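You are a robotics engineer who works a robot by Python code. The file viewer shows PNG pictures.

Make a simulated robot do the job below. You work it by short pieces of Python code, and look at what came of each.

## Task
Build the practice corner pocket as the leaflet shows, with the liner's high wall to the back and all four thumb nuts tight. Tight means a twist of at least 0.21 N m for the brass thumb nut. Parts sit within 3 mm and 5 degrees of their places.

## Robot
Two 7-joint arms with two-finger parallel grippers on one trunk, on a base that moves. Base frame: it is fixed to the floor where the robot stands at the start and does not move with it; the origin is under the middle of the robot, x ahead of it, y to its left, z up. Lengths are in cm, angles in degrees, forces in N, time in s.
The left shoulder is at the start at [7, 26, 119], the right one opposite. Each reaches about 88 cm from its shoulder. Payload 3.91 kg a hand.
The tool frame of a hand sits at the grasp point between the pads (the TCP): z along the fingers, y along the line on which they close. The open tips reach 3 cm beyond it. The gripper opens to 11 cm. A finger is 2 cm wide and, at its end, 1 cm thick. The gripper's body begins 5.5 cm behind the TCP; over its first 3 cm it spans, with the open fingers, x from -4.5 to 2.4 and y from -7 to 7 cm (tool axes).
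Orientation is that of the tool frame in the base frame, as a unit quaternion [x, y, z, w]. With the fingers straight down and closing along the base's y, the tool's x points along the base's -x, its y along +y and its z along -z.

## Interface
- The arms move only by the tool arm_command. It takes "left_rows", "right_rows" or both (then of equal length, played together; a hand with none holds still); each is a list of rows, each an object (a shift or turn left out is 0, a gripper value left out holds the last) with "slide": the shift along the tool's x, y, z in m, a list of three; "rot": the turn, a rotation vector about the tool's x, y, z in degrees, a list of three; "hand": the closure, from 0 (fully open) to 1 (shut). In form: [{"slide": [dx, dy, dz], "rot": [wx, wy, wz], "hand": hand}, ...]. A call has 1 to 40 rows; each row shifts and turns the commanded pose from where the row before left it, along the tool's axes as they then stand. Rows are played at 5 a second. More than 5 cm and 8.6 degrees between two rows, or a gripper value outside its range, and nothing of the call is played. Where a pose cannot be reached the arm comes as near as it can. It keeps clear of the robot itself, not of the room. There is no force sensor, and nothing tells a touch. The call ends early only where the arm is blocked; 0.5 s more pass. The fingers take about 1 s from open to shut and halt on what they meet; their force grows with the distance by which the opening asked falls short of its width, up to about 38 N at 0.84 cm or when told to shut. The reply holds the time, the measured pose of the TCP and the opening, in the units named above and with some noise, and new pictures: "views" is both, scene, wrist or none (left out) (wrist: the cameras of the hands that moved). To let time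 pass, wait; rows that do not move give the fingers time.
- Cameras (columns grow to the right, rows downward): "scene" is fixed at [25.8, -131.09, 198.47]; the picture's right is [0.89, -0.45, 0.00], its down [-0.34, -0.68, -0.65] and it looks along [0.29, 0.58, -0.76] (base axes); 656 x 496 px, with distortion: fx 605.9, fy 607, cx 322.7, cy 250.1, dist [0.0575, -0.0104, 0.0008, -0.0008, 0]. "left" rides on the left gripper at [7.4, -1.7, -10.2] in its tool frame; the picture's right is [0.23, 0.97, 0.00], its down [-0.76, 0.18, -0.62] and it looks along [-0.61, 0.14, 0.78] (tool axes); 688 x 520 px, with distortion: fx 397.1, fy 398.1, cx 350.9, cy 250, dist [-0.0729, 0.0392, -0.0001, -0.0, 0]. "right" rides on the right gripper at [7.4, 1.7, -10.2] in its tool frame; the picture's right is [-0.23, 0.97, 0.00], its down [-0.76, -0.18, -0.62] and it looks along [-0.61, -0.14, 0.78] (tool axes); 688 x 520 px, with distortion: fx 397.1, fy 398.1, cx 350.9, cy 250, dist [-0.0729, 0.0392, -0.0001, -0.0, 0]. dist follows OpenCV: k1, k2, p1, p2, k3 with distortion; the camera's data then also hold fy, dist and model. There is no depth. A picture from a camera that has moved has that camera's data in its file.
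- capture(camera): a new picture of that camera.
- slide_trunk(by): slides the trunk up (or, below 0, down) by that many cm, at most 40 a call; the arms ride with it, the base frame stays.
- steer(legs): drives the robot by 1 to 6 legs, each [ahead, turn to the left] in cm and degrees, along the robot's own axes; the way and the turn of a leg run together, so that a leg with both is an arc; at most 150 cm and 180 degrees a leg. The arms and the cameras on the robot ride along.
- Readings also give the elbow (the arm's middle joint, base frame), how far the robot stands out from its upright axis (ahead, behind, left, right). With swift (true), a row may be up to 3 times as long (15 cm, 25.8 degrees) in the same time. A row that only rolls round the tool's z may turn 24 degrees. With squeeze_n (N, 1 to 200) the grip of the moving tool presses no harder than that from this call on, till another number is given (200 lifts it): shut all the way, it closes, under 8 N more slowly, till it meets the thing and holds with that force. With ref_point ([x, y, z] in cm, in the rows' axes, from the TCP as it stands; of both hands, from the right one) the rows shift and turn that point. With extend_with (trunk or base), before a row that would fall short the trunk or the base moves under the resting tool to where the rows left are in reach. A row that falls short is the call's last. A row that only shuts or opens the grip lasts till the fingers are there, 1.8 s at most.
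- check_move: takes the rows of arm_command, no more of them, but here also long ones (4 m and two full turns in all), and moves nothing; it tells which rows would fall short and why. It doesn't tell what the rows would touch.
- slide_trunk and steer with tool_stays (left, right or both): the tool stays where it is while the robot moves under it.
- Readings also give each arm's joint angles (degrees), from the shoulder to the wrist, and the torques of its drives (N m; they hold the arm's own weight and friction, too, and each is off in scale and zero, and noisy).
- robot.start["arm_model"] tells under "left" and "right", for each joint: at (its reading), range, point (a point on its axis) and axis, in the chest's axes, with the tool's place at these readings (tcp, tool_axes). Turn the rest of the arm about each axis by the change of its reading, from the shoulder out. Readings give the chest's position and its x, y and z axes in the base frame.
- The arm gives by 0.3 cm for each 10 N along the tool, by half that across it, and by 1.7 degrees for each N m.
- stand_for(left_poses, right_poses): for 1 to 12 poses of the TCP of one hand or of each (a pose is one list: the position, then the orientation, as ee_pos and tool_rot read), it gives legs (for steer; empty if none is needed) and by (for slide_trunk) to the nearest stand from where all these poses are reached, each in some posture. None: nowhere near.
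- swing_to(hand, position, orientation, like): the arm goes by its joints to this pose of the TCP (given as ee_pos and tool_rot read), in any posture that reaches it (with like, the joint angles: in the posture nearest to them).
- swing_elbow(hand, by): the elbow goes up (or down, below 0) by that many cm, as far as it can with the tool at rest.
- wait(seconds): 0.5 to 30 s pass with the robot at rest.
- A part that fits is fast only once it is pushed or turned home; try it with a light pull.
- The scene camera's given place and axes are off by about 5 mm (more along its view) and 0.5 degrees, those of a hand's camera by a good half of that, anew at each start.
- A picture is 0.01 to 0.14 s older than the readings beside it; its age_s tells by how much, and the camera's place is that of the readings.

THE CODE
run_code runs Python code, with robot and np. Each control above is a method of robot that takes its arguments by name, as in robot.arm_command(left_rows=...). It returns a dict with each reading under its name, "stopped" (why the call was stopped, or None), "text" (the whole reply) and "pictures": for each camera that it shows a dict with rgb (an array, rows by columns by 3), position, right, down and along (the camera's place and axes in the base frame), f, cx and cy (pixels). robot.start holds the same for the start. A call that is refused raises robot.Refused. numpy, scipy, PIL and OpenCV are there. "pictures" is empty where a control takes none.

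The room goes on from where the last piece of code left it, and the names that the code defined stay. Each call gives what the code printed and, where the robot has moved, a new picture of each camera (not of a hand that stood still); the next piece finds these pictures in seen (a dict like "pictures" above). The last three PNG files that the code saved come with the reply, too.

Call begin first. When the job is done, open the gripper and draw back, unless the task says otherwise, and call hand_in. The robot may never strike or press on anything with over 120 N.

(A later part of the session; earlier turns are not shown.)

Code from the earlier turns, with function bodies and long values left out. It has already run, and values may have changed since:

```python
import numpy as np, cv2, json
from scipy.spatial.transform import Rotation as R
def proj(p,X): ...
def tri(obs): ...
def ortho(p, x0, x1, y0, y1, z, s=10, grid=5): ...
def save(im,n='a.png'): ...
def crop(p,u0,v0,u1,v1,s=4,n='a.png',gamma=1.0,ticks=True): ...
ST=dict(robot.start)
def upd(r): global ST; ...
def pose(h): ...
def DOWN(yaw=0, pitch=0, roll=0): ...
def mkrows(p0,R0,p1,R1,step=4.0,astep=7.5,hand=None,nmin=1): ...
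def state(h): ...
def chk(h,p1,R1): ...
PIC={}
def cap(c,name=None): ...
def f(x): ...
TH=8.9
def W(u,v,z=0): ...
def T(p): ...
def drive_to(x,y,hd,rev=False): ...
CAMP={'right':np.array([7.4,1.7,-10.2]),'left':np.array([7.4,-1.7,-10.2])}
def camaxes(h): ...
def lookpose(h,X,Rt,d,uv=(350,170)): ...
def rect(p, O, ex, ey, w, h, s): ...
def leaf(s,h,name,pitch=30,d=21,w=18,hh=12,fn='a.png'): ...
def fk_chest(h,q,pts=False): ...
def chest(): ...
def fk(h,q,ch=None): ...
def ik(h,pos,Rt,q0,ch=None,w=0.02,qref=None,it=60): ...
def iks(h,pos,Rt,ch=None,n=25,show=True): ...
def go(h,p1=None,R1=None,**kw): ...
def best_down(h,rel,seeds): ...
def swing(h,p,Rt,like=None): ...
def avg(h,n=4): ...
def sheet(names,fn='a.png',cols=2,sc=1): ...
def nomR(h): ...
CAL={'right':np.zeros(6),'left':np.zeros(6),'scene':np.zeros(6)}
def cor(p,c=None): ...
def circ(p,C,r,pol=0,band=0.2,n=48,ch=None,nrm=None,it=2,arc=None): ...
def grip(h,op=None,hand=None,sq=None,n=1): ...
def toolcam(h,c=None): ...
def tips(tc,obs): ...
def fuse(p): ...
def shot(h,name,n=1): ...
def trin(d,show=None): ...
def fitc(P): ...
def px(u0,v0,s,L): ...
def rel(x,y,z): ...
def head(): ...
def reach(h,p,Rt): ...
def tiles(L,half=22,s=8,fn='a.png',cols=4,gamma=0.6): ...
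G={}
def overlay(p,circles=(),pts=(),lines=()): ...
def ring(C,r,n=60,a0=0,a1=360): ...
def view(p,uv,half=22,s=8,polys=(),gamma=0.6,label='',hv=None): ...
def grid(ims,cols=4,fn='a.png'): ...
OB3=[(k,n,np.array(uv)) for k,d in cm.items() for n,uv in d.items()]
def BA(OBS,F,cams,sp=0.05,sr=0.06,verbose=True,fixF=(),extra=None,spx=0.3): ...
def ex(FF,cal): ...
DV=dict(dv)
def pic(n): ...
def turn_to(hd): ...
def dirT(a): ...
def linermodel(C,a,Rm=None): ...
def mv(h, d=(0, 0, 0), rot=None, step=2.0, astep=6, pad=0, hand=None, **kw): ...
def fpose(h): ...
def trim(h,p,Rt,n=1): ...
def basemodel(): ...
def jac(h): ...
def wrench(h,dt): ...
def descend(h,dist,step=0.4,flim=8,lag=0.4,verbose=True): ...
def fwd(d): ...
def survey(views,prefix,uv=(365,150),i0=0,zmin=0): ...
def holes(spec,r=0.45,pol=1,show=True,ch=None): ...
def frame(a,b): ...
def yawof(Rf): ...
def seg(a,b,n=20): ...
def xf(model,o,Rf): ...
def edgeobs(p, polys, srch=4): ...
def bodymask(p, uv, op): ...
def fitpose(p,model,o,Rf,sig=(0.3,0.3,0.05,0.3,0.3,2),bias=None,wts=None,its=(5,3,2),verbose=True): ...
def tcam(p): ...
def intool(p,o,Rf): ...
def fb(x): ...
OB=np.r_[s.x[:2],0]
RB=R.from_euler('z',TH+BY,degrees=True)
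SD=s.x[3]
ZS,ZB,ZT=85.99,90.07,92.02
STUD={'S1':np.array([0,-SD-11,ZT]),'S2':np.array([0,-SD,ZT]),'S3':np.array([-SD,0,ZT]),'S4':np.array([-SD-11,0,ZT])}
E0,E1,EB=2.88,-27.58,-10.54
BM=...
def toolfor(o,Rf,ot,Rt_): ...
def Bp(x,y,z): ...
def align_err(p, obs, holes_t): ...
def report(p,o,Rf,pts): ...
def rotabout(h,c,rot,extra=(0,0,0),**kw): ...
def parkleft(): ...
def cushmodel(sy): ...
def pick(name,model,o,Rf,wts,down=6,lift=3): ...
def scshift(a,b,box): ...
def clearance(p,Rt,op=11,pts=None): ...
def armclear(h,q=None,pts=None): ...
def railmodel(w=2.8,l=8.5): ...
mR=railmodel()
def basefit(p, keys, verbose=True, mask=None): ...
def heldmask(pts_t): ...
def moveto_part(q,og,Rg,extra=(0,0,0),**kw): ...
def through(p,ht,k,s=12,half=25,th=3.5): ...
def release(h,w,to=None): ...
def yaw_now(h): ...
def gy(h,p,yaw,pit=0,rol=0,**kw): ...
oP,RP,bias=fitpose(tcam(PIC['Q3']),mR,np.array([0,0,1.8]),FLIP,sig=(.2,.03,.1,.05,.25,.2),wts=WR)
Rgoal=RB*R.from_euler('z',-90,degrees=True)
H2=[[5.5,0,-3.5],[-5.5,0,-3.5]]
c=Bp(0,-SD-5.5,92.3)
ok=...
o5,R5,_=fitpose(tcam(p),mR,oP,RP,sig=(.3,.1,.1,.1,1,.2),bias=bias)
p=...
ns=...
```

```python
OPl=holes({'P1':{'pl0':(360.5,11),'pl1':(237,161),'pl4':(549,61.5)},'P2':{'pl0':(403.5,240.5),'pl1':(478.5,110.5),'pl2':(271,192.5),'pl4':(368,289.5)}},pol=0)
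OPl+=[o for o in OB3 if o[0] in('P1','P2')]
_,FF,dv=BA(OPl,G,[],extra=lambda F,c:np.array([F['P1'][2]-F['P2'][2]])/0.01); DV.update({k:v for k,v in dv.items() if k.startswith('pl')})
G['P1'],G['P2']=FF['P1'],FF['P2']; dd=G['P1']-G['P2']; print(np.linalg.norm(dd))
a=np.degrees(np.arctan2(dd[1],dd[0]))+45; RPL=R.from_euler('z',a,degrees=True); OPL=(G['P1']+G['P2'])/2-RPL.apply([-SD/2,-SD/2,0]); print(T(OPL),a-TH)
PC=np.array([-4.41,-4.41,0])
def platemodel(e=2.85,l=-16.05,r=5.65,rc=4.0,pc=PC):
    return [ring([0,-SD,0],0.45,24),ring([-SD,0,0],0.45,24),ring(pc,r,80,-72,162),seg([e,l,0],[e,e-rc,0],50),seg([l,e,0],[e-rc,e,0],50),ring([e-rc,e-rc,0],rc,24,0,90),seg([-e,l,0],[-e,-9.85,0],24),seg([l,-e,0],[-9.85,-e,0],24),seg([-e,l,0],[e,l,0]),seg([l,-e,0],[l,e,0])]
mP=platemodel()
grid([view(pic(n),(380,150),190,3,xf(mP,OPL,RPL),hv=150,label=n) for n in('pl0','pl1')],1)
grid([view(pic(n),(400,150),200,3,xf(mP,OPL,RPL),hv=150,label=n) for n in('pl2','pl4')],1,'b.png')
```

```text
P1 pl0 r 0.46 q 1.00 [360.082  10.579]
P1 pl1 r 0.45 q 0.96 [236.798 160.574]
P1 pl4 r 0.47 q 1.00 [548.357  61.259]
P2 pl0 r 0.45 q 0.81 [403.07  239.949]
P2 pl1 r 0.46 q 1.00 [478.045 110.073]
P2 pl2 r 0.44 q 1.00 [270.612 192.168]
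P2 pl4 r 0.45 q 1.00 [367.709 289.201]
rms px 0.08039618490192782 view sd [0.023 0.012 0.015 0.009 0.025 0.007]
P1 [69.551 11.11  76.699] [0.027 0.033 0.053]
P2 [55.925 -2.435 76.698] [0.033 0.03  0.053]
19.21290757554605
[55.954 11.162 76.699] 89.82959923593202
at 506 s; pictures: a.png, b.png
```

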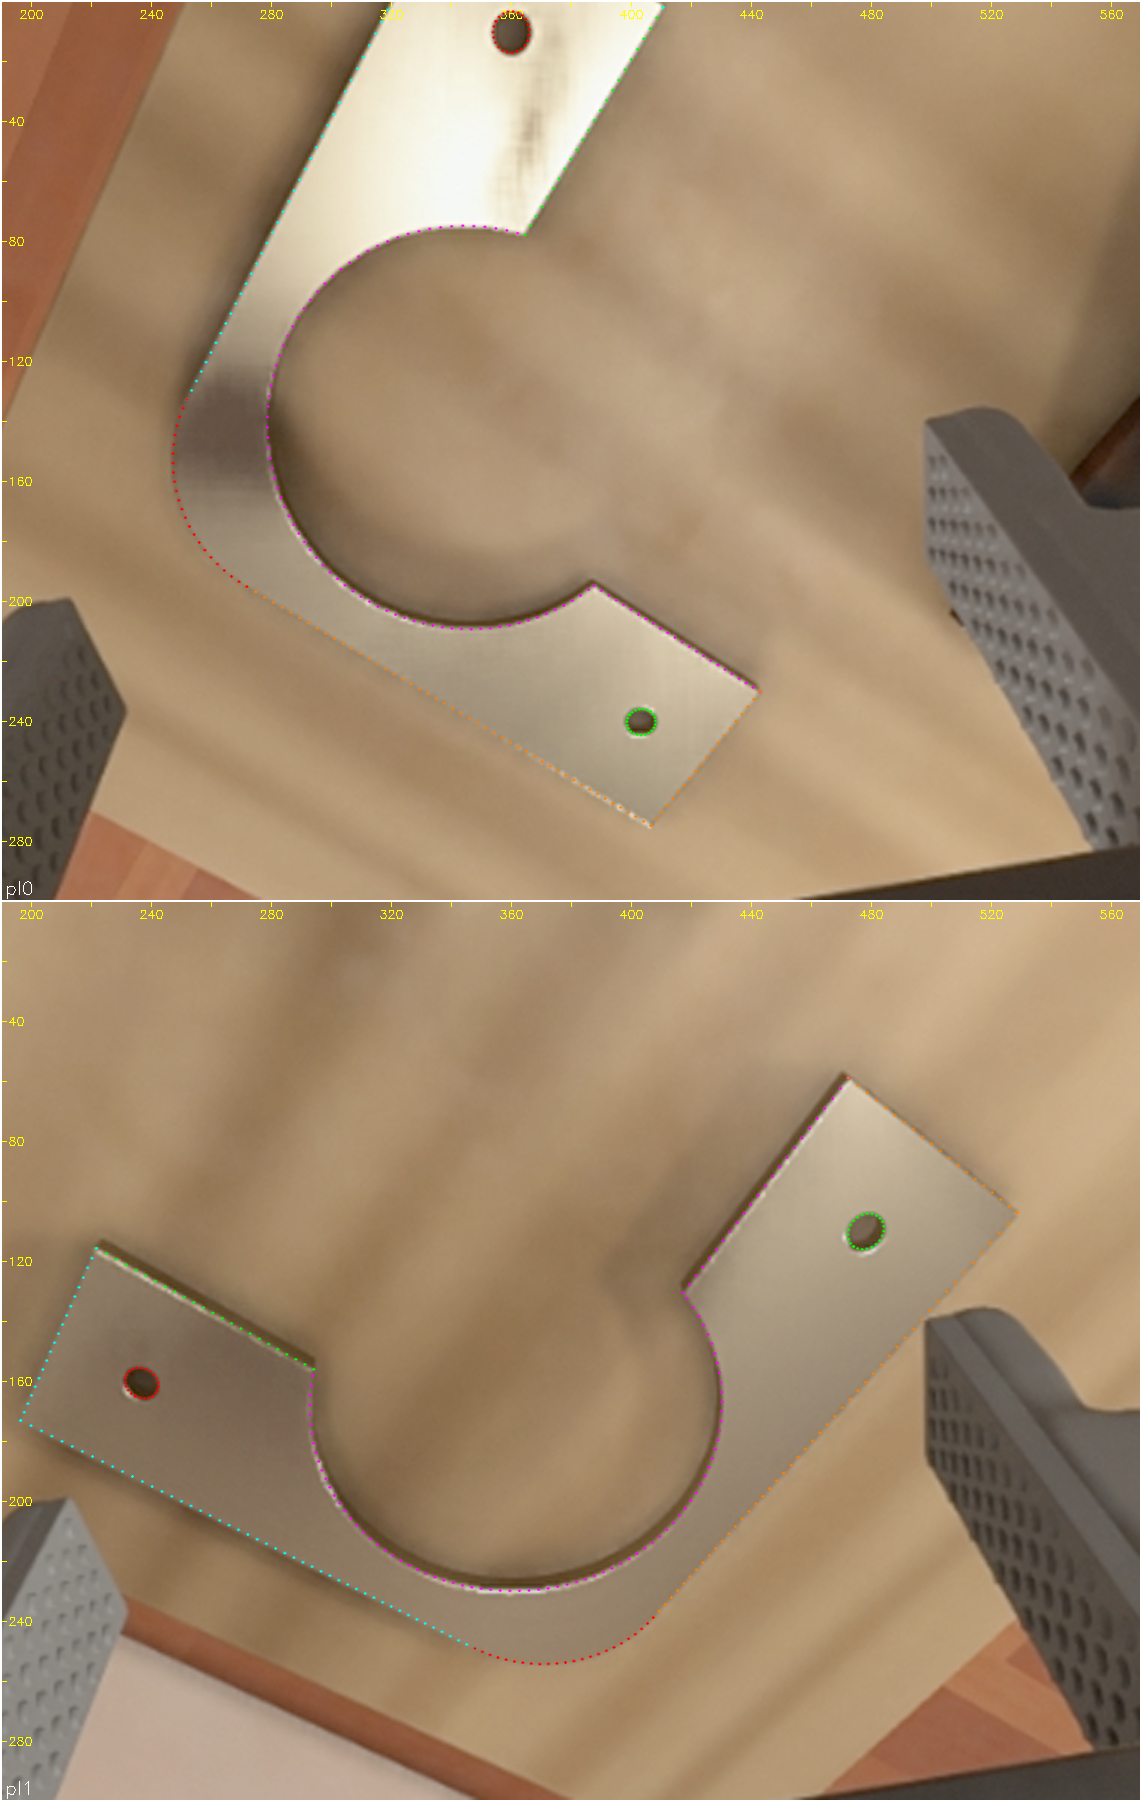

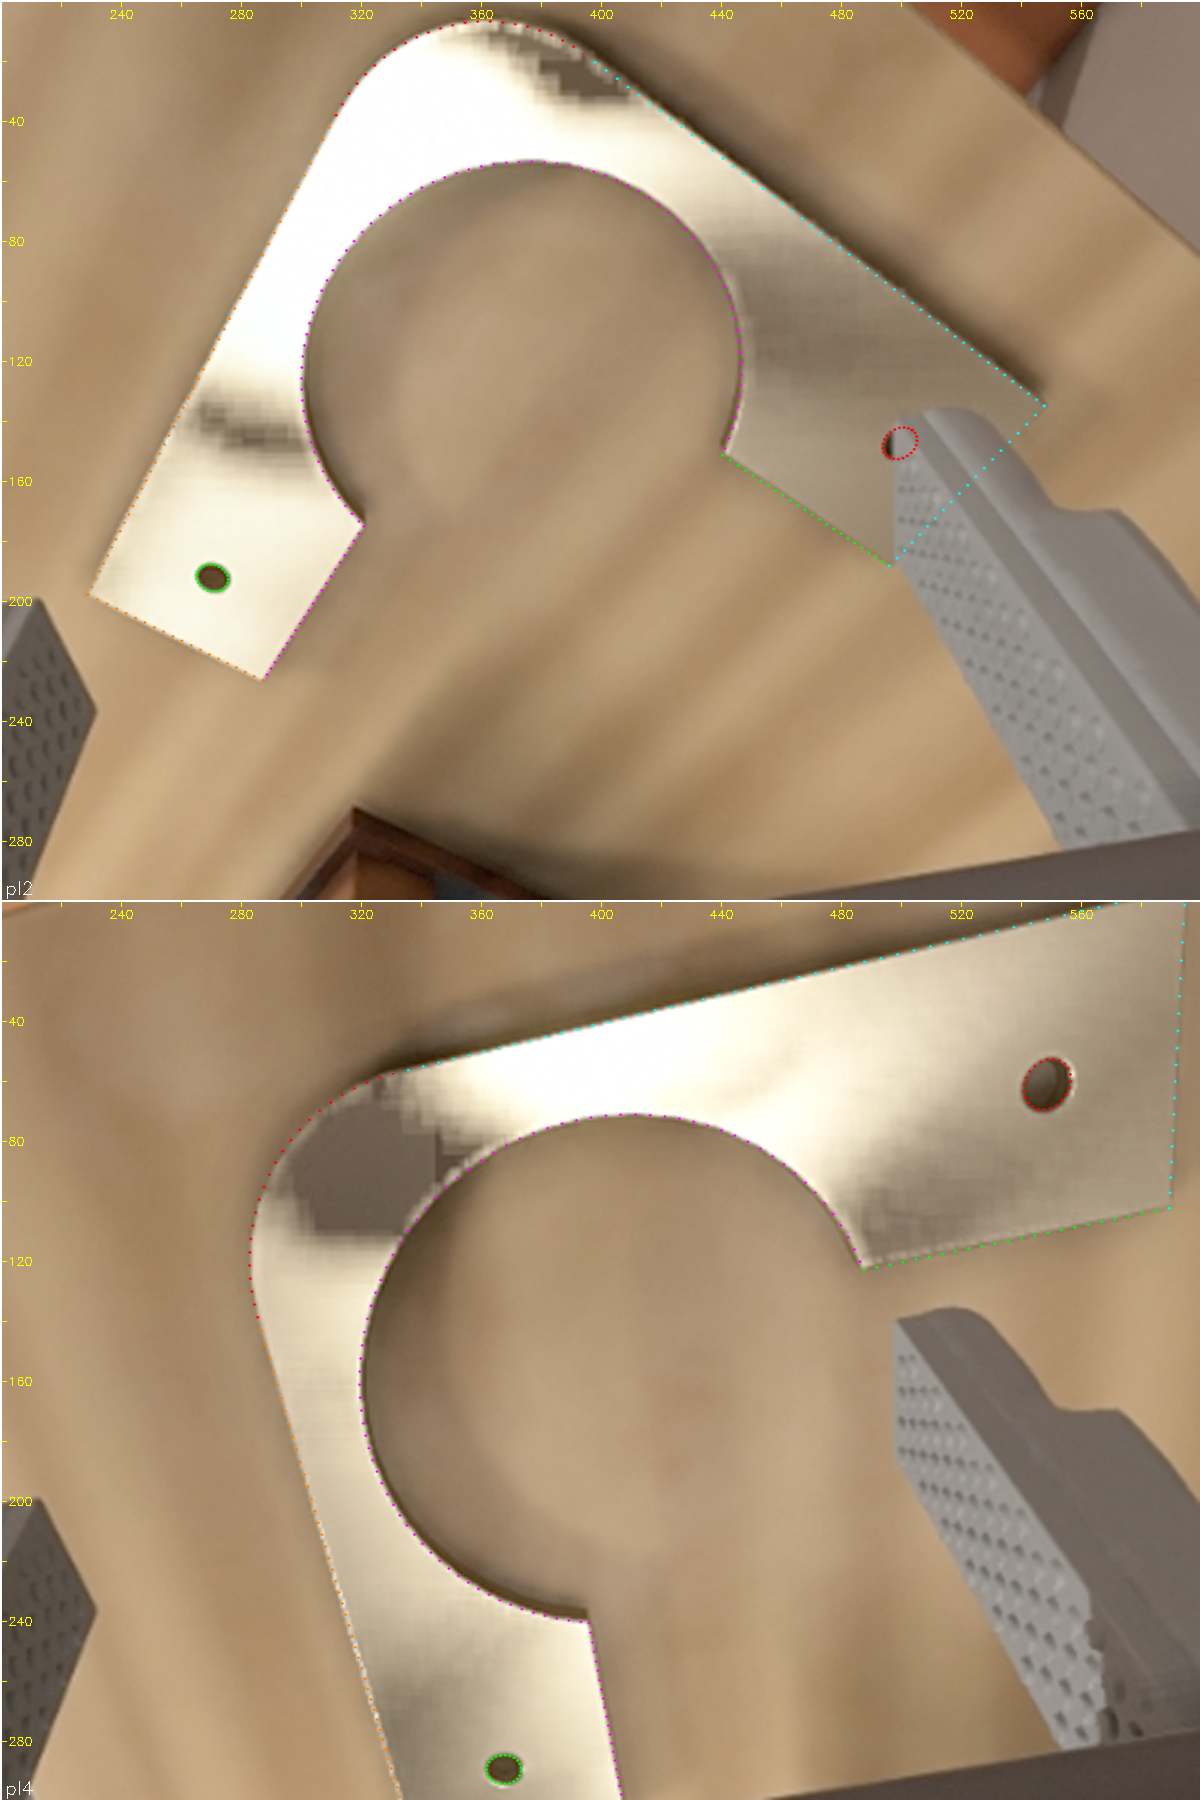

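```python
psi=yawof(RPL)+135; Rg=DOWN(TH+psi); gp=OPL+RPL.apply(np.array([1,1,0])*0.85/np.sqrt(2)); gp[2]=79.15; print(psi,T(gp),reach('right',gp,Rg))
gy('right',gp+[0,0,10],psi,hand=1-4.6/11); go('right',gp+[0,0,3],Rg); trim('right',gp+[0,0,3],Rg)
p=shot('right','P0'); oo,RR,_=fitpose(p,mP,OPL,RPL,sig=(.1,.1,.05,.05,.05,.2),wts=[.4]*10)
d=oo+RR.apply(np.array([1,1,0])*0.85/np.sqrt(2))-p['tp']; d[2]=79.75-p['tp'][2]; print(T(d)); mv('right',d,step=1)
ok=descend('right',1.0,0.1,flim=3.5,lag=0.3)
p=shot('right','P1'); save(view(p,(344,170),344,2,xf(mP,OPL,RPL),hv=170)); state('right')
```

```text
224.82959923593202 [55.355 11.765 79.15 ] (array([ 61.,   5., -98.,  54., -64., -17., -20.]), np.float64(0.0), 20)
trim [ 0.011 -0.037 -0.138] [ 0.05  -0.287  0.089]
delta [ 0.068 -0.019 -0.01   0.003 -0.012 -0.182] n [0, 3, 42, 14, 13, 24, 0, 23, 0, 0] rms [None, 0.76, 0.35, 0.98, 1.03, 0.63, None, 0.35, None, None]
[ 0.027  0.094 -2.373]
  z 79.65 lag -0.12 uv [55.349 11.757] F [0. 0. 0.]
  z 79.65 lag -0.02 uv [55.355 11.763] F [ 0.2 -0.8  1.2]
  z 79.43 lag -0.13 uv [55.357 11.787] F [-0.1 -0.3  0.2]
  z 79.37 lag -0.10 uv [55.326 11.781] F [-0.2  0.3  0.1]
  z 79.26 lag -0.11 uv [55.25  11.703] F [ 0.1 -0.1  0.7]
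  z 79.18 lag -0.09 uv [55.371 11.903] F [-1.5  1.7 -2.6]
  z 79.03 lag -0.14 uv [55.304 11.777] F [ 0.1  1.3 -0.3]
  z 78.99 lag -0.08 uv [55.312 11.915] F [ 0.6 -0.5  1.7]
  z 78.99 lag 0.02 uv [55.321 11.915] F [-1.7  1.7  3.1]
  z 78.98 lag 0.11 uv [55.309 11.925] F [ 0.6 -0.6  6.1]
  contact
right t 518.2 pos [52.8  20.38 79.13] yaw -126.41 z-axis [ 0.004  0.006 -1.   ] open 4.63 J [70.8, 1.3, -124.5, 58.6, -50.7, -0.2, -3.6] elb [64.53, 6.19, 120.57]
at 518 s; pictures: scene, right, a.png
```

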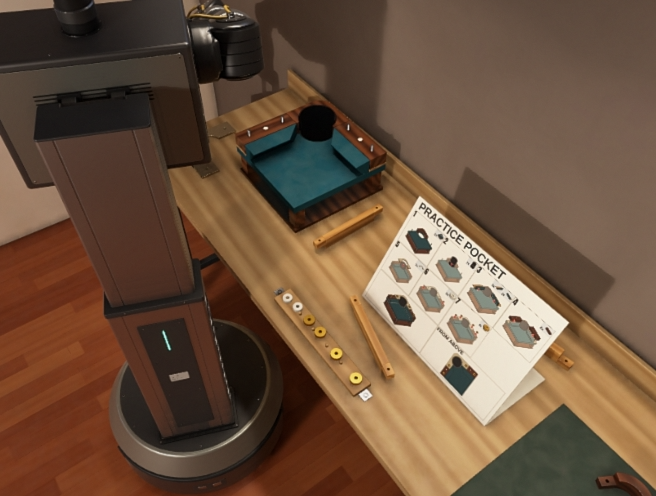

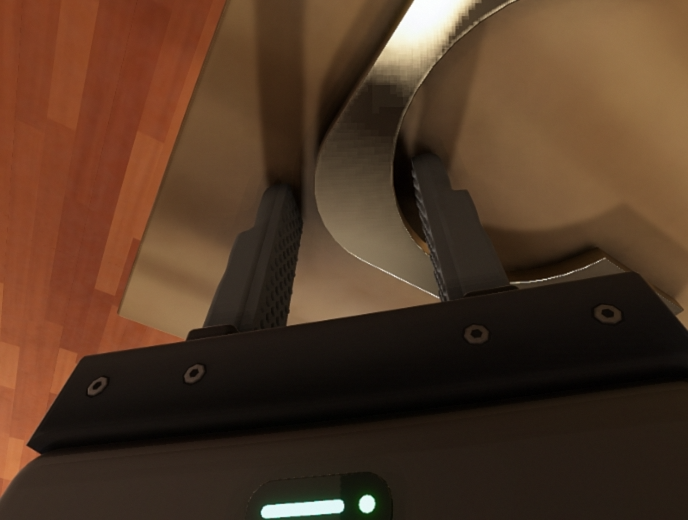

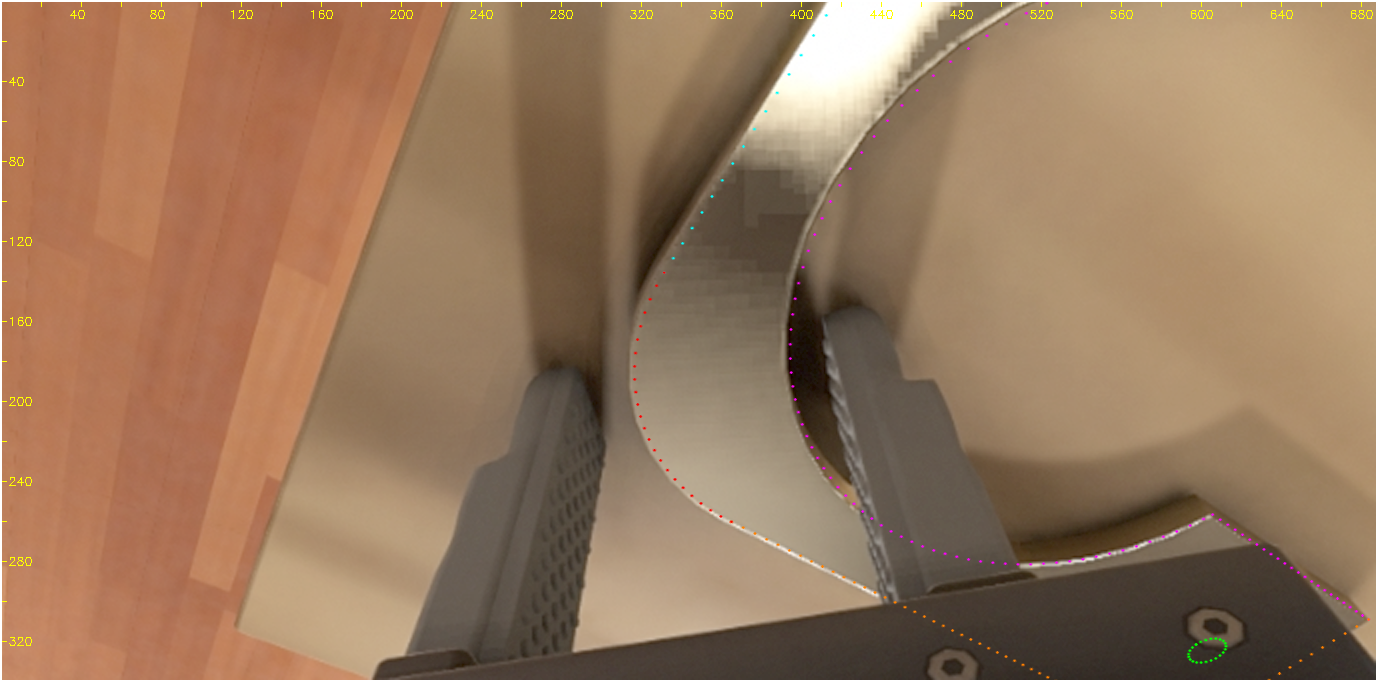

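```python
p=shot('right','P1b'); state('right')
assert abs(ST['right_opening']-4.63)<0.2 and abs(pose('right')[0][2]-79.05)<0.3
mv('right',[0,0,0.3],pad=1); p=shot('right','P2'); print(T(p['tp']))
mP=platemodel(); mPv=[mP[i] for i in(2,3,4,5,7)]
o0,R0_=intool(p,OPL,RPL); o1,R1_,bias=fitpose(tcam(p),mPv,o0,R0_,sig=(0.1,0.1,0.05,0.1,0.1,0.15),wts=[.4]*5,its=(6,3,2))
tq0=np.array(ST['right_joint torques'])
grip('right',hand=1); state('right'); p=shot('right','P3'); o2_,R2_,_=fitpose(tcam(p),mPv,o1,R1_,sig=(.3,.3,.1,1,1,2),bias=bias,its=(6,3,2))
mv('right',[0,0,1.5],step=0.3); p=shot('right','P4'); o3,R3_,_=fitpose(tcam(p),mPv,o2_,R2_,sig=(.3,.3,.5,3,3,2),bias=bias,its=(8,5,3,2)); state('right')
print('load',T(wrench('right',np.array(ST['right_joint torques'])-tq0)[:3]))
grid([view(tcam(PIC['P3']),(344,170),344,2,xf(mP,o2_,R2_),hv=170),view(tcam(p),(344,170),344,2,xf(mP,o3,R3_),hv=170)],1)
```

```text
right t 518.7 pos [52.8  20.38 79.13] yaw -126.41 z-axis [ 0.004  0.006 -1.   ] open 4.63 J [70.8, 1.2, -124.5, 58.6, -50.7, -0.2, -3.6] elb [64.53, 6.19, 120.57]
[55.367 11.784 79.072]
delta [ 0.025 -0.043  0.037  0.042  0.001 -0.18 ] n [45, 15, 13, 24, 6] rms [0.49, 0.95, 0.99, 0.63, 0.57]
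right t 521.0 pos [52.79 20.3  79.03] yaw -126.51 z-axis [-0.001  0.006 -1.   ] open 3.25 J [70.9, 1.6, -124.3, 59.3, -50.6, -0.7, -3.4] elb [64.94, 6.23, 120.53]
delta [ 0.112  0.031  0.09  -0.241 -0.335  0.086] n [37, 15, 9, 14, 6] rms [0.39, 0.58, 0.07, 0.41, 0.08]
delta [-0.153  0.125 -0.069 -0.649  0.325  1.858] n [35, 15, 8, 15, 6] rms [0.48, 1.04, 0.74, 0.56, 0.38]
right t 523.4 pos [52.95 20.21 80.63] yaw -126.36 z-axis [-0.     0.009 -1.   ] open 3.25 J [72.7, 2.9, -123.2, 63.0, -51.8, -1.7, -2.1] elb [65.59, 6.48, 121.68]
load [ 0.137  0.234 -3.63 ]
at 523 s; pictures: scene, right, a.png
```

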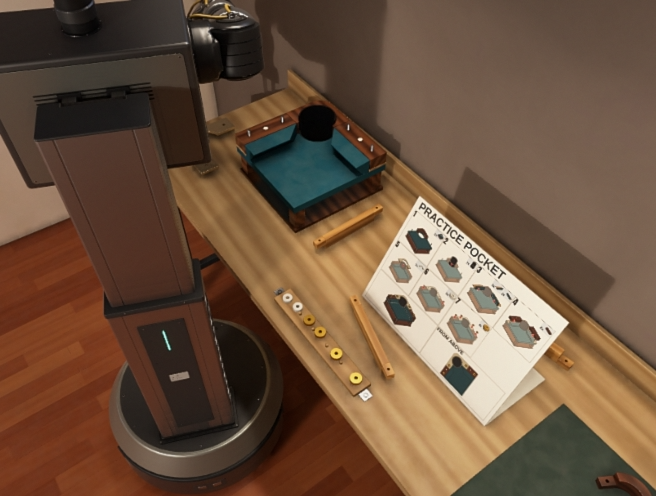

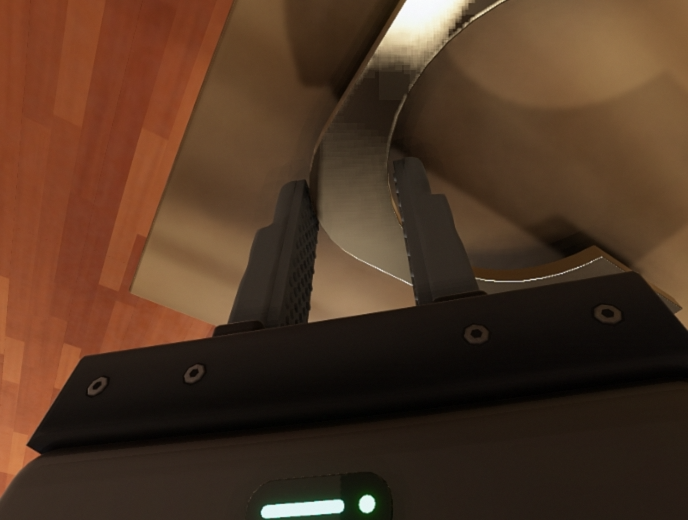

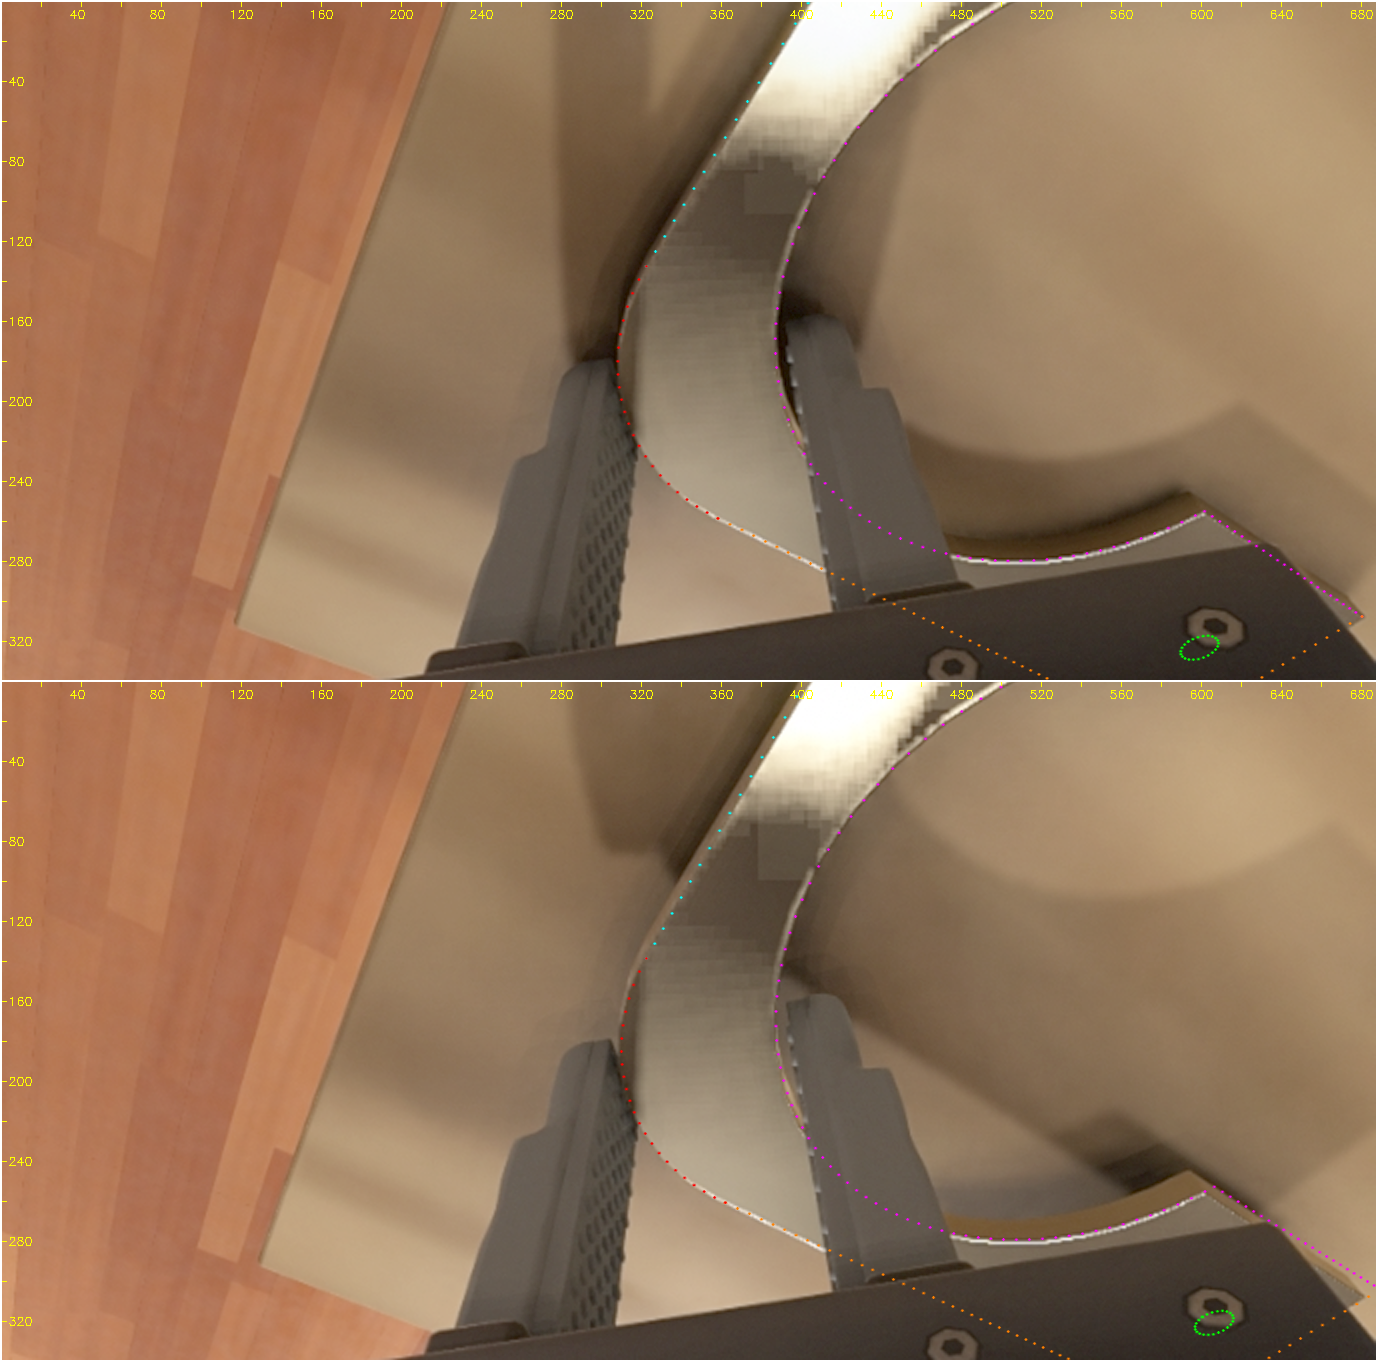

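```python
oP,RP=o2_,R2_
def pcheck(p): return fitpose(tcam(p),mPv,oP,RP,sig=(.1,.1,.1,.5,.5,.5),bias=bias,its=(2,2))
pcheck(p)
go('right',np.r_[pose('right')[0][:2],101],step=2); gy('right',W(60,4,102),180,step=3,astep=5)
turn_to(32); fwd(2); p=shot('right','P5'); pcheck(p); state('right')
ogoal=Bp(0,0,ZT+0.65+0.5); Rgoal=RB
tp,Rt=toolfor(ogoal+RB.apply([0,5.5,0]),Rgoal,oP,RP); tf,_=toolfor(ogoal,Rgoal,oP,RP); print(T(tp),reach('right',tp,Rt),reach('right',tf-[0,0,1.6],Rt))
```

```text
delta [-0.122  0.13  -0.21   0.899  0.907  0.602] n [37, 15, 9, 14, 6] rms [0.42, 1.01, 0.63, 0.5, 0.31]
base [ 26.332 -33.77 ] 32.1
base [ 28.107 -32.52 ] 32.2
delta [-0.12   0.122 -0.227 -0.201  0.917  0.76 ] n [37, 15, 9, 14, 6] rms [0.34, 0.72, 0.71, 0.88, 0.15]
right t 532.3 pos [ 79.78  -9.45 102.09] yaw 153.18 z-axis [-0.    -0.002 -1.   ] open 3.25 J [95.5, 23.5, -111.2, 109.1, -70.6, -1.3, 62.3] elb [89.96, -28.83, 136.89]
[91.899 -5.596 95.416] (array([  83.,  -13., -147.,   23.,  -48.,   49.,   47.]), np.float64(4.93), 0) (array([  81.,    1., -113.,   35.,  -69.,   14.,   26.]), np.float64(0.0), 15)
at 532 s; pictures: scene, right, left
```

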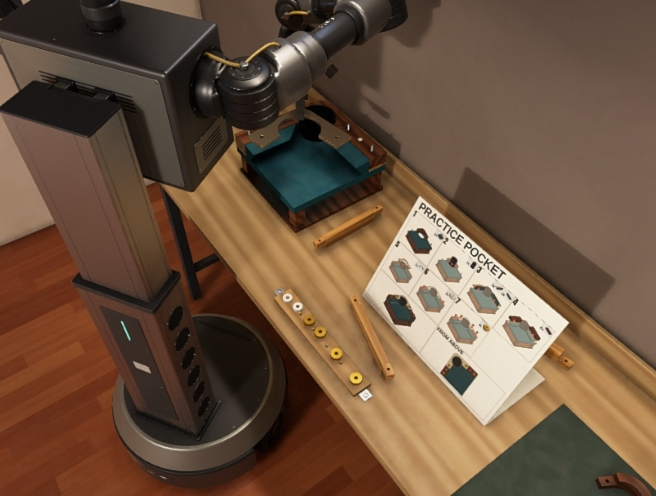

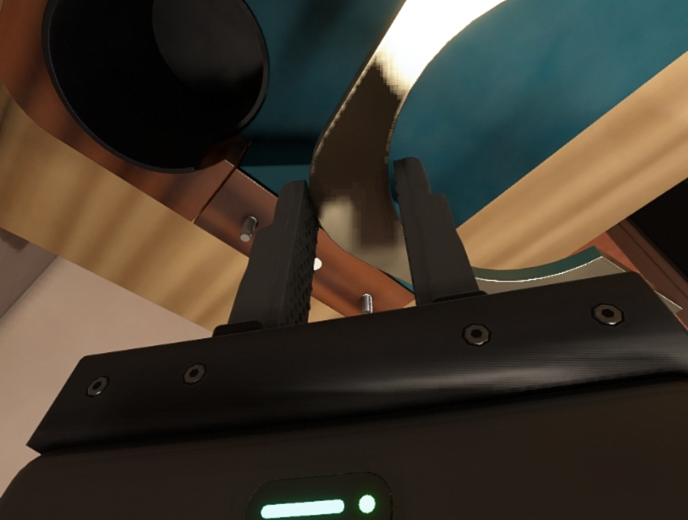

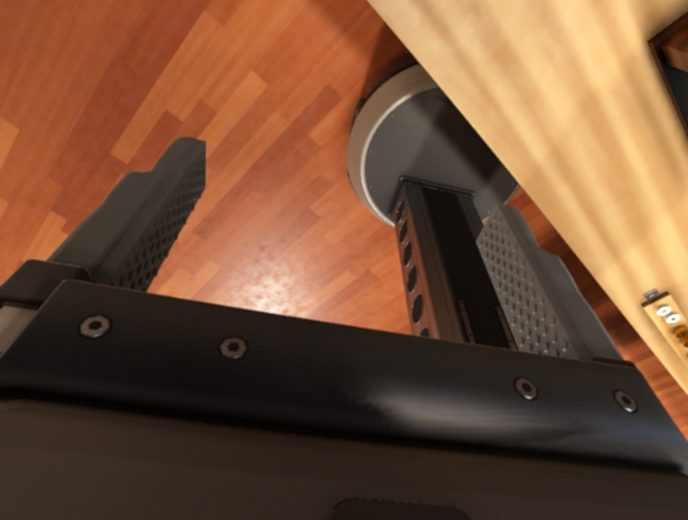

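```python
tp,Rt=toolfor(ogoal+RB.apply([-5,-5,0.3]),Rgoal,oP,RP); print(T(tp),reach('right',tp,Rt))
go('right',tp+[0,0,4],Rt,step=3,astep=5); go('right',tp,Rt,step=1.5); state('right'); p=shot('right','P6'); pcheck(p)
_,_,PR=fk('right',ST['right_joint angles']); RP_=np.vstack([seg(PR[3],PR[4],15),seg(PR[4],PR[5],6),seg(PR[5],pose('right')[0],15)])
cands=[((79,-22,92),-40,15,34),((79,-22,92),0,15,34),((79,-22,92),-20,25,36),((79,-22,92),-60,10,34),((79,-22,92),20,20,34)]
for X,yaw,pit,d in cands:
    Rt_=DOWN(TH+yaw,pit); pp=lookpose('left',W(*X),Rt_,d,(340,170)); print(yaw,T(pp),'cam',T(pp+Rt_.apply(CAMP['left'])),reach('left',pp,Rt_),clearance(pp,Rt_,11,RP_))
```

```text
[ 86.735 -16.016  95.716] (array([  87.,   16., -112.,   73.,  -67.,    4.,   47.]), np.float64(0.0), 17)
right t 534.8 pos [87.99 -2.42 95.77] yaw 142.70 z-axis [ 0.002  0.006 -1.   ] open 3.25 J [87.9, 15.4, -114.4, 74.5, -65.1, 4.3, 48.9] elb [88.01, -23.94, 131.91]
delta [-0.034  0.02  -0.006 -0.582 -0.082  0.354] n [37, 15, 9, 14, 6] rms [0.29, 1.05, 0.7, 0.95, 0.13]
-40 [ 68.548 -14.518 109.318] cam [ 59.957  -9.528 117.255] (array([ 101.,   -0., -103.,  106.,  -62.,   -1.,  124.]), np.float64(0.0), 22) [13.  12.2 13.  19.3]
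0 [ 66.184 -22.987 109.318] cam [ 56.396 -24.687 117.255] (array([ 97., -17., -95., 105., -81., -10., 172.]), np.float64(4.29), 0) [18.3 17.4 17.4 24.2]
-20 [ 62.449 -17.194 108.062] cam [ 51.515 -15.023 114.179] (array([ 100.,   -3., -105.,  126.,  -65.,  -25.,  165.]), np.float64(0.0), 7) [19.9 20.6 21.5 27.6]
-60 [ 72.516 -12.743 110.369] cam [ 66.515  -5.748 119.129] (array([ 104.,   -4., -106.,   90.,  -62.,   13.,   95.]), np.float64(0.0), 19) [ 8.6  7.2  8.1 14. ]
20 [ 65.921 -27.81  108.135] cam [ 56.69  -32.979 115.189] (array([ 94., -23., -95.,  99., -84., -17., 172.]), np.float64(17.15), 0) [21.2 18.7 17.6 25.3]
at 535 s; pictures: scene, right
```

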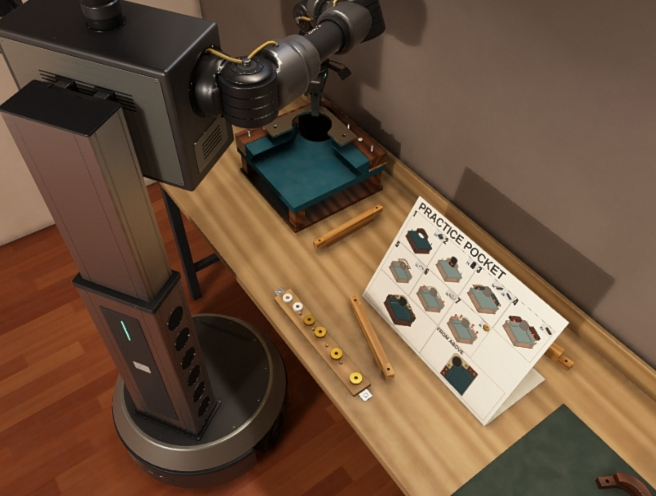

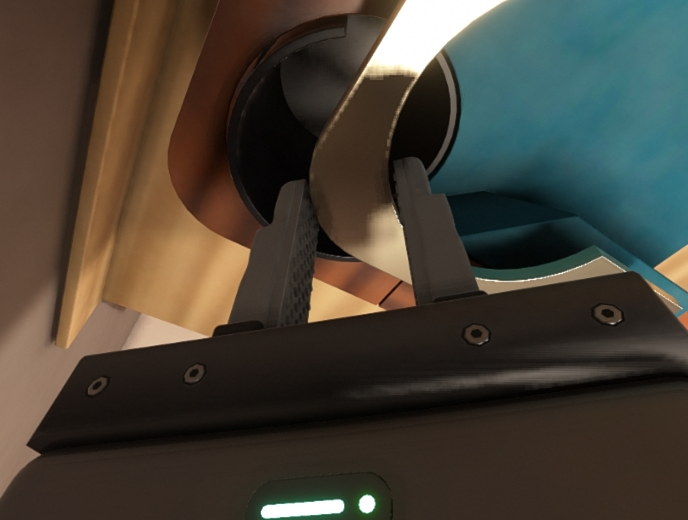

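```python
gy('left',W(58,10,114),-100,0)
for i,(X,yaw,pit,d) in enumerate([((79,-22,92),-60,10,35),((79,-22,92),-40,12,32),((79,-22,92),-24,20,34)]):
    Rt_=DOWN(TH+yaw,pit); pp=lookpose('left',W(*X),Rt_,d,(340,170)); print(T(pp),reach('left',pp,Rt_),clearance(pp,Rt_,11,RP_))
    gy('left',pp,yaw,pit); shot('left','lp%d'%i)
pR=shot('right','P7'); ow,Rw=pR['tp']+pR['tR'].apply(oP),pR['tR']*RP
for i in range(3):
    q=cor(PIC['lp%d'%i]); save(view(q,(340,170),200,3,[np.vstack(xf(mP,ow,Rw)),np.vstack(xf([BM[k] for k in STUD],OB,RB))],hv=150),'abc'[i]+'.png')
```

```text
[ 72.149 -12.265 111.167] (array([ 105.,   -3., -106.,   92.,  -62.,   14.,   95.]), np.float64(0.0), 20) [ 9.2  7.7  8.6 14.6]
[ 70.315 -15.794 108.412] (array([ 101.,   -5., -104.,   98.,  -63.,    2.,  122.]), np.float64(0.0), 18) [11.   9.9 10.6 16.9]
[ 65.556 -17.094 108.135] (array([  99.,   -3., -103.,  116.,  -65.,  -15.,  151.]), np.float64(0.0), 19) [16.6 16.6 17.3 23.6]
at 544 s; pictures: scene, left, a.png, b.png, c.png
```

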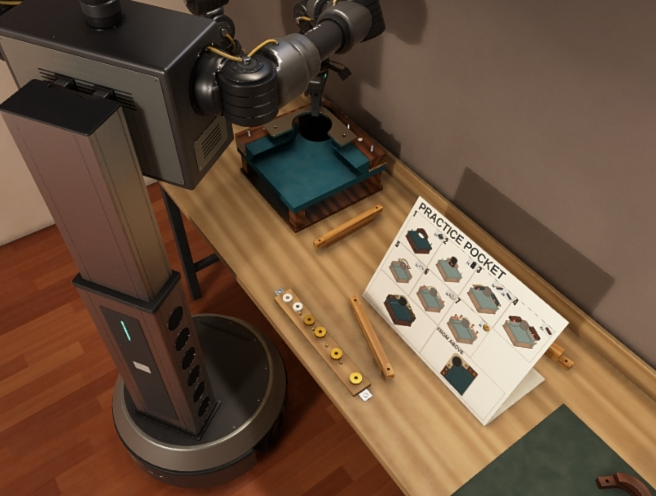

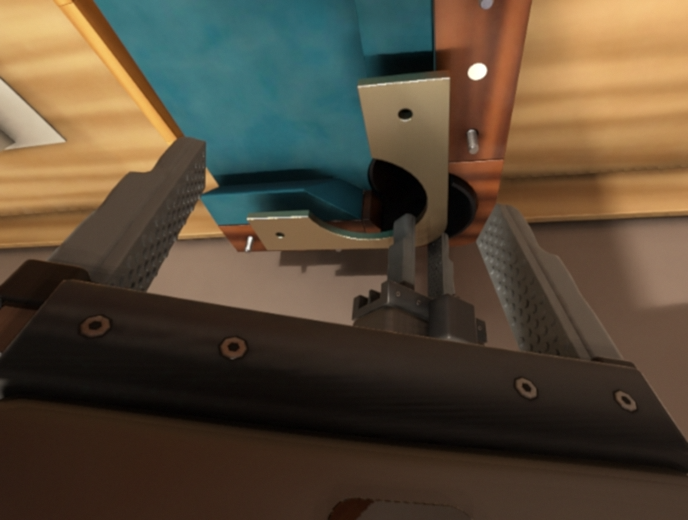

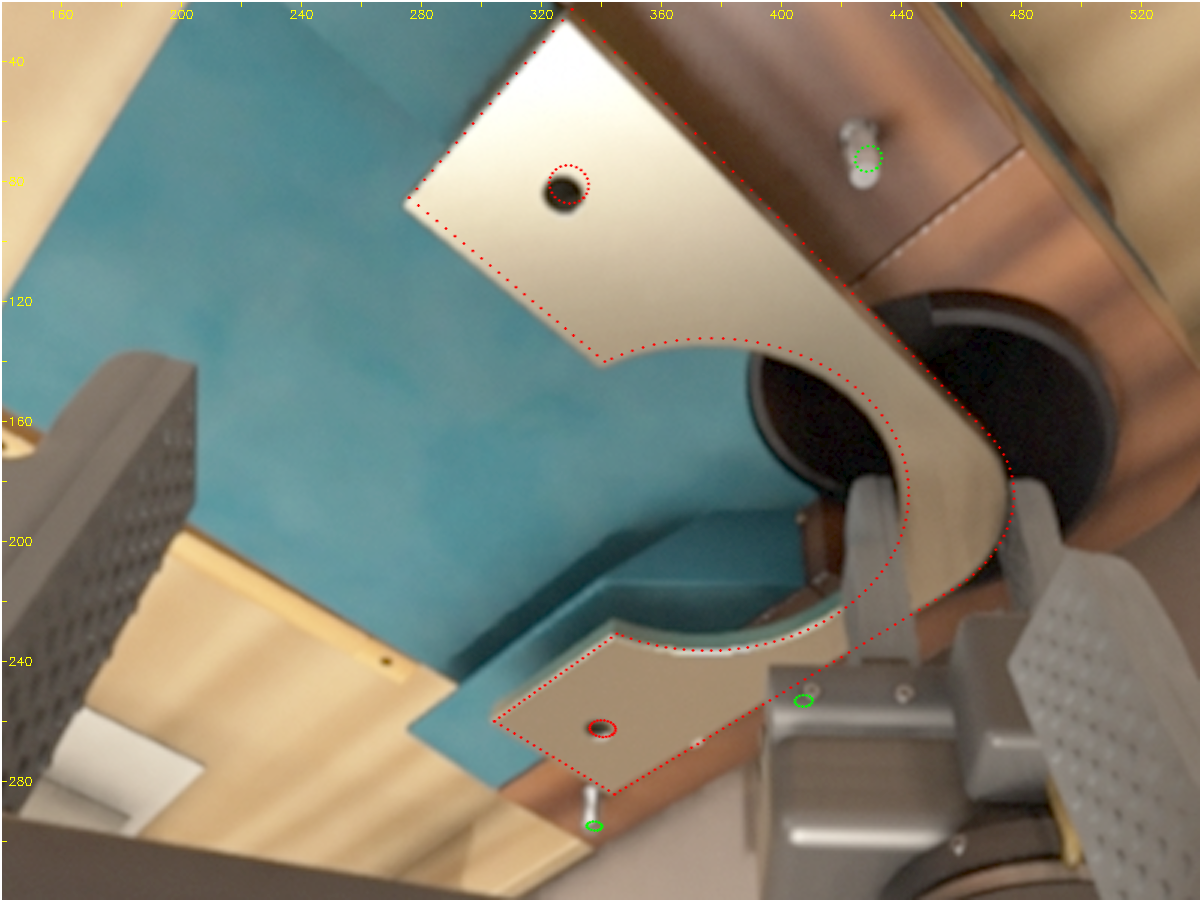

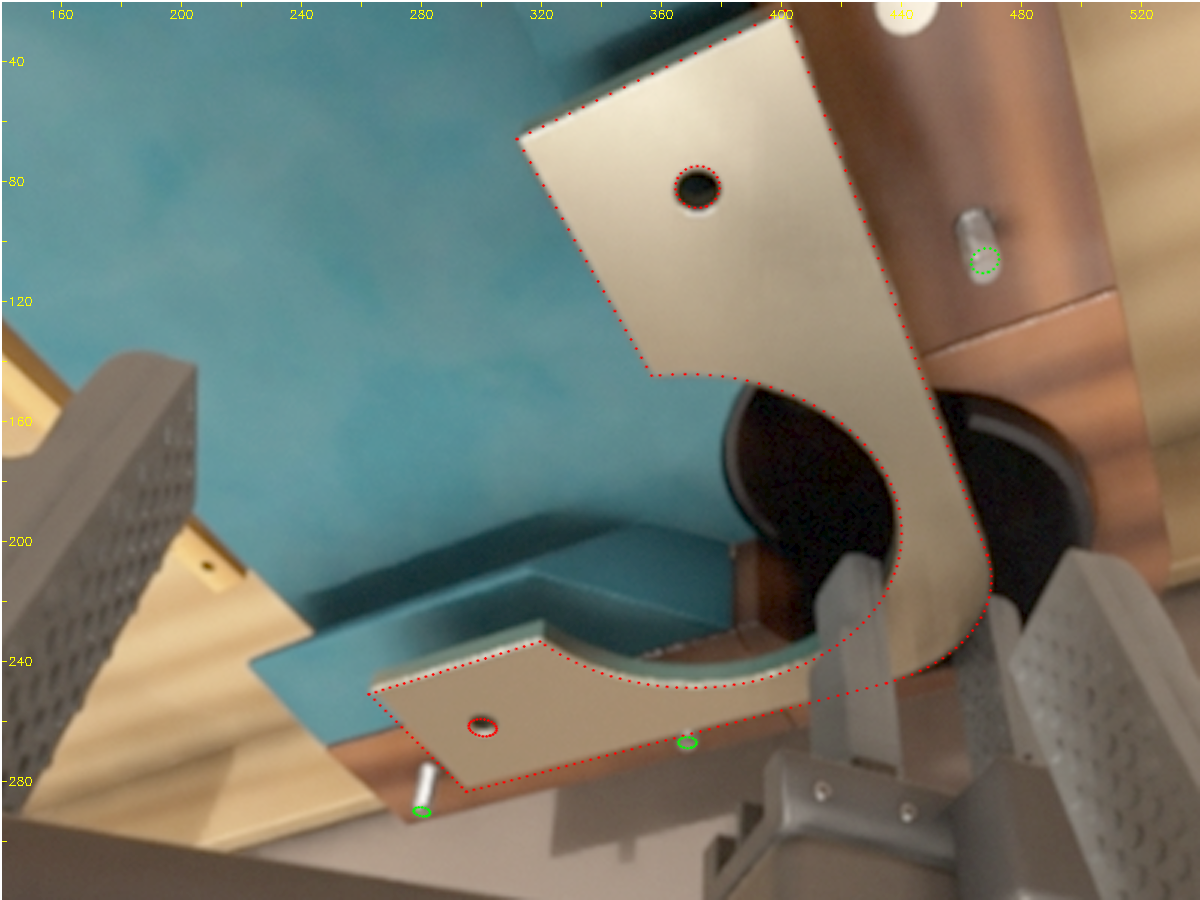

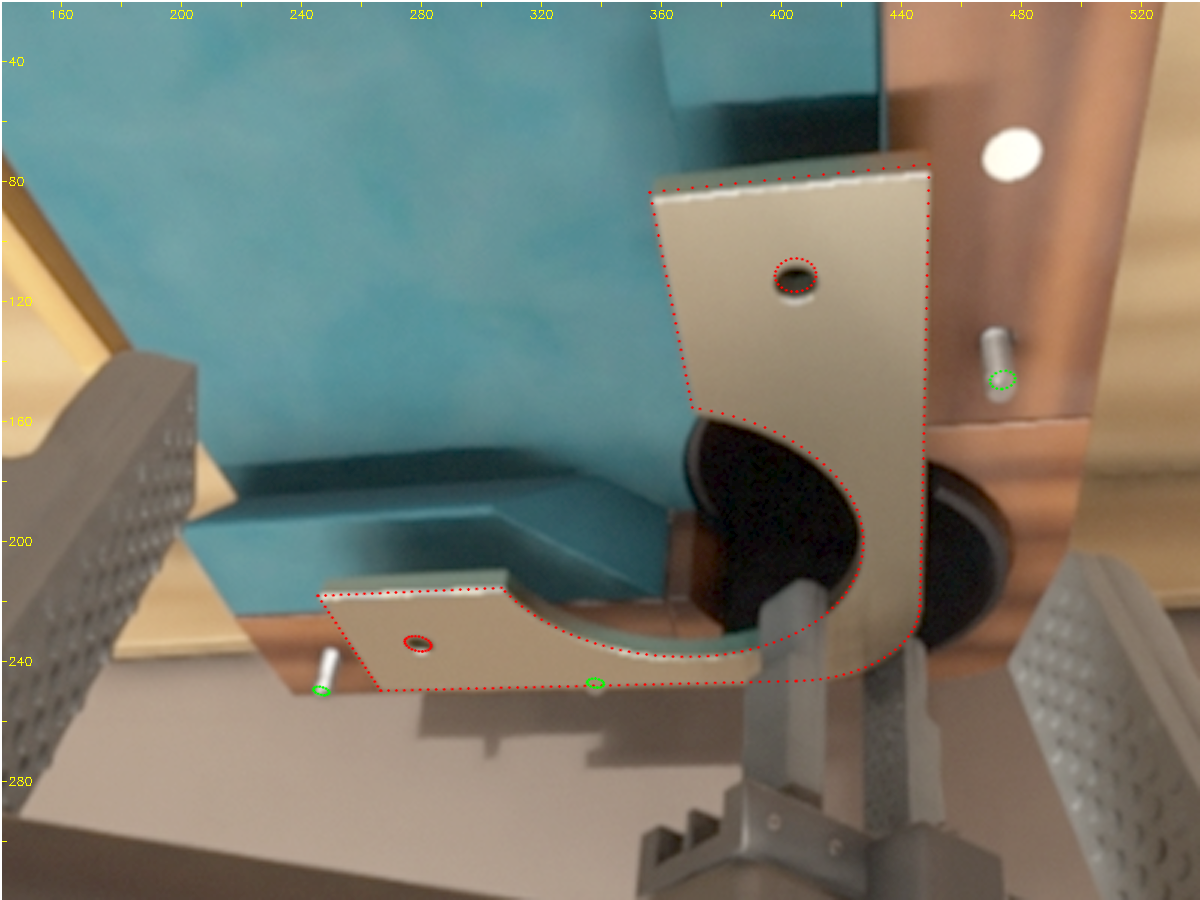

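```python
BF={'S1':Bp(*STUD['S1']),'S2':Bp(*STUD['S2']),'S3':Bp(*STUD['S3']),'S4':Bp(*STUD['S4']),'bkL':Bp(EB,E0,ZB),'dotL':Bp(-SD-5.5,0,90.15),'railBc':Bp(2.8,-SD-14,90.1),'noseA':Bp(-7.57,-SD-14.03,89.75),'bkBi':Bp(-2.82,EB,ZB)}
f3=lambda x,y:(140+x/3-.5,20+y/3-.5)
ob={'lp0':{'S3':f3(863,176),'S1':f3(590,822),'bkL':f3(1024,147),'railBc':f3(595,850),'noseA':f3(407,728)},
'lp1':{'S3':f3(984,271),'S1':f3(423,812),'bkL':f3(1115,289),'railBc':f3(408,824),'noseA':f3(249,663)},
'lp2':{'S3':f3(1000,392),'S1':f3(322,691),'bkL':f3(1090,417),'railBc':f3(293,695),'noseA':f3(183,527),'dotL':f3(1012,153)}}
OL=[(k,n,np.array(uv)) for n,d in ob.items() for k,uv in d.items()]
cl,_,dvl=BA(OL,BF,['left'],fixF=tuple(BF),spx=0.5); CAL['left']=cl['left']; DV.update(dvl)
PF={'hB':[0,-SD,0],'hL':[-SD,0,0],'Lo':[-16.05,2.85,0],'Li':[-16.05,-2.85,0],'Lc':[-9.84,-2.85,0],'Bo':[2.85,-16.05,0],'Bi':[-2.85,-16.05,0],'Bc':[-2.85,-9.84,0]}
for j,n in enumerate(ob):
    q=pic(n); ims=[view(q,proj(q,BF[k])[0],11,10,[ring(BF[k],.31,12) if k[0]=='S' else BF[k][None]],label=k) for k in('S1','S2','S3','bkL','railBc','noseA')]
    ims+=[view(q,proj(q,ow+Rw.apply(x))[0],11,10,[np.vstack(xf(mP,ow,Rw)),(ow+Rw.apply(x))[None]],label=k) for k,x in PF.items()]
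    grid(ims,5,'abc'[j]+'.png')
```

```text
rms px 0.6787205085958381 view sd [0.039 0.019 0.041 0.019 0.02  0.006]
left [-0.111  0.196 -0.514  0.389  0.189 -0.466] [0.133 0.146 0.076 0.201 0.171 0.138]
  outlier S3 lp0 [ 0.703 -0.884]
  outlier S1 lp0 [0.218 1.905]
  outlier railBc lp0 [-0.231 -1.126]
  outlier railBc lp2 [ 0.756 -1.214]
  outlier noseA lp2 [-1.276 -0.183]
  outlier dotL lp2 [-0.815  1.206]
at 544 s; pictures: a.png, b.png, c.png
```

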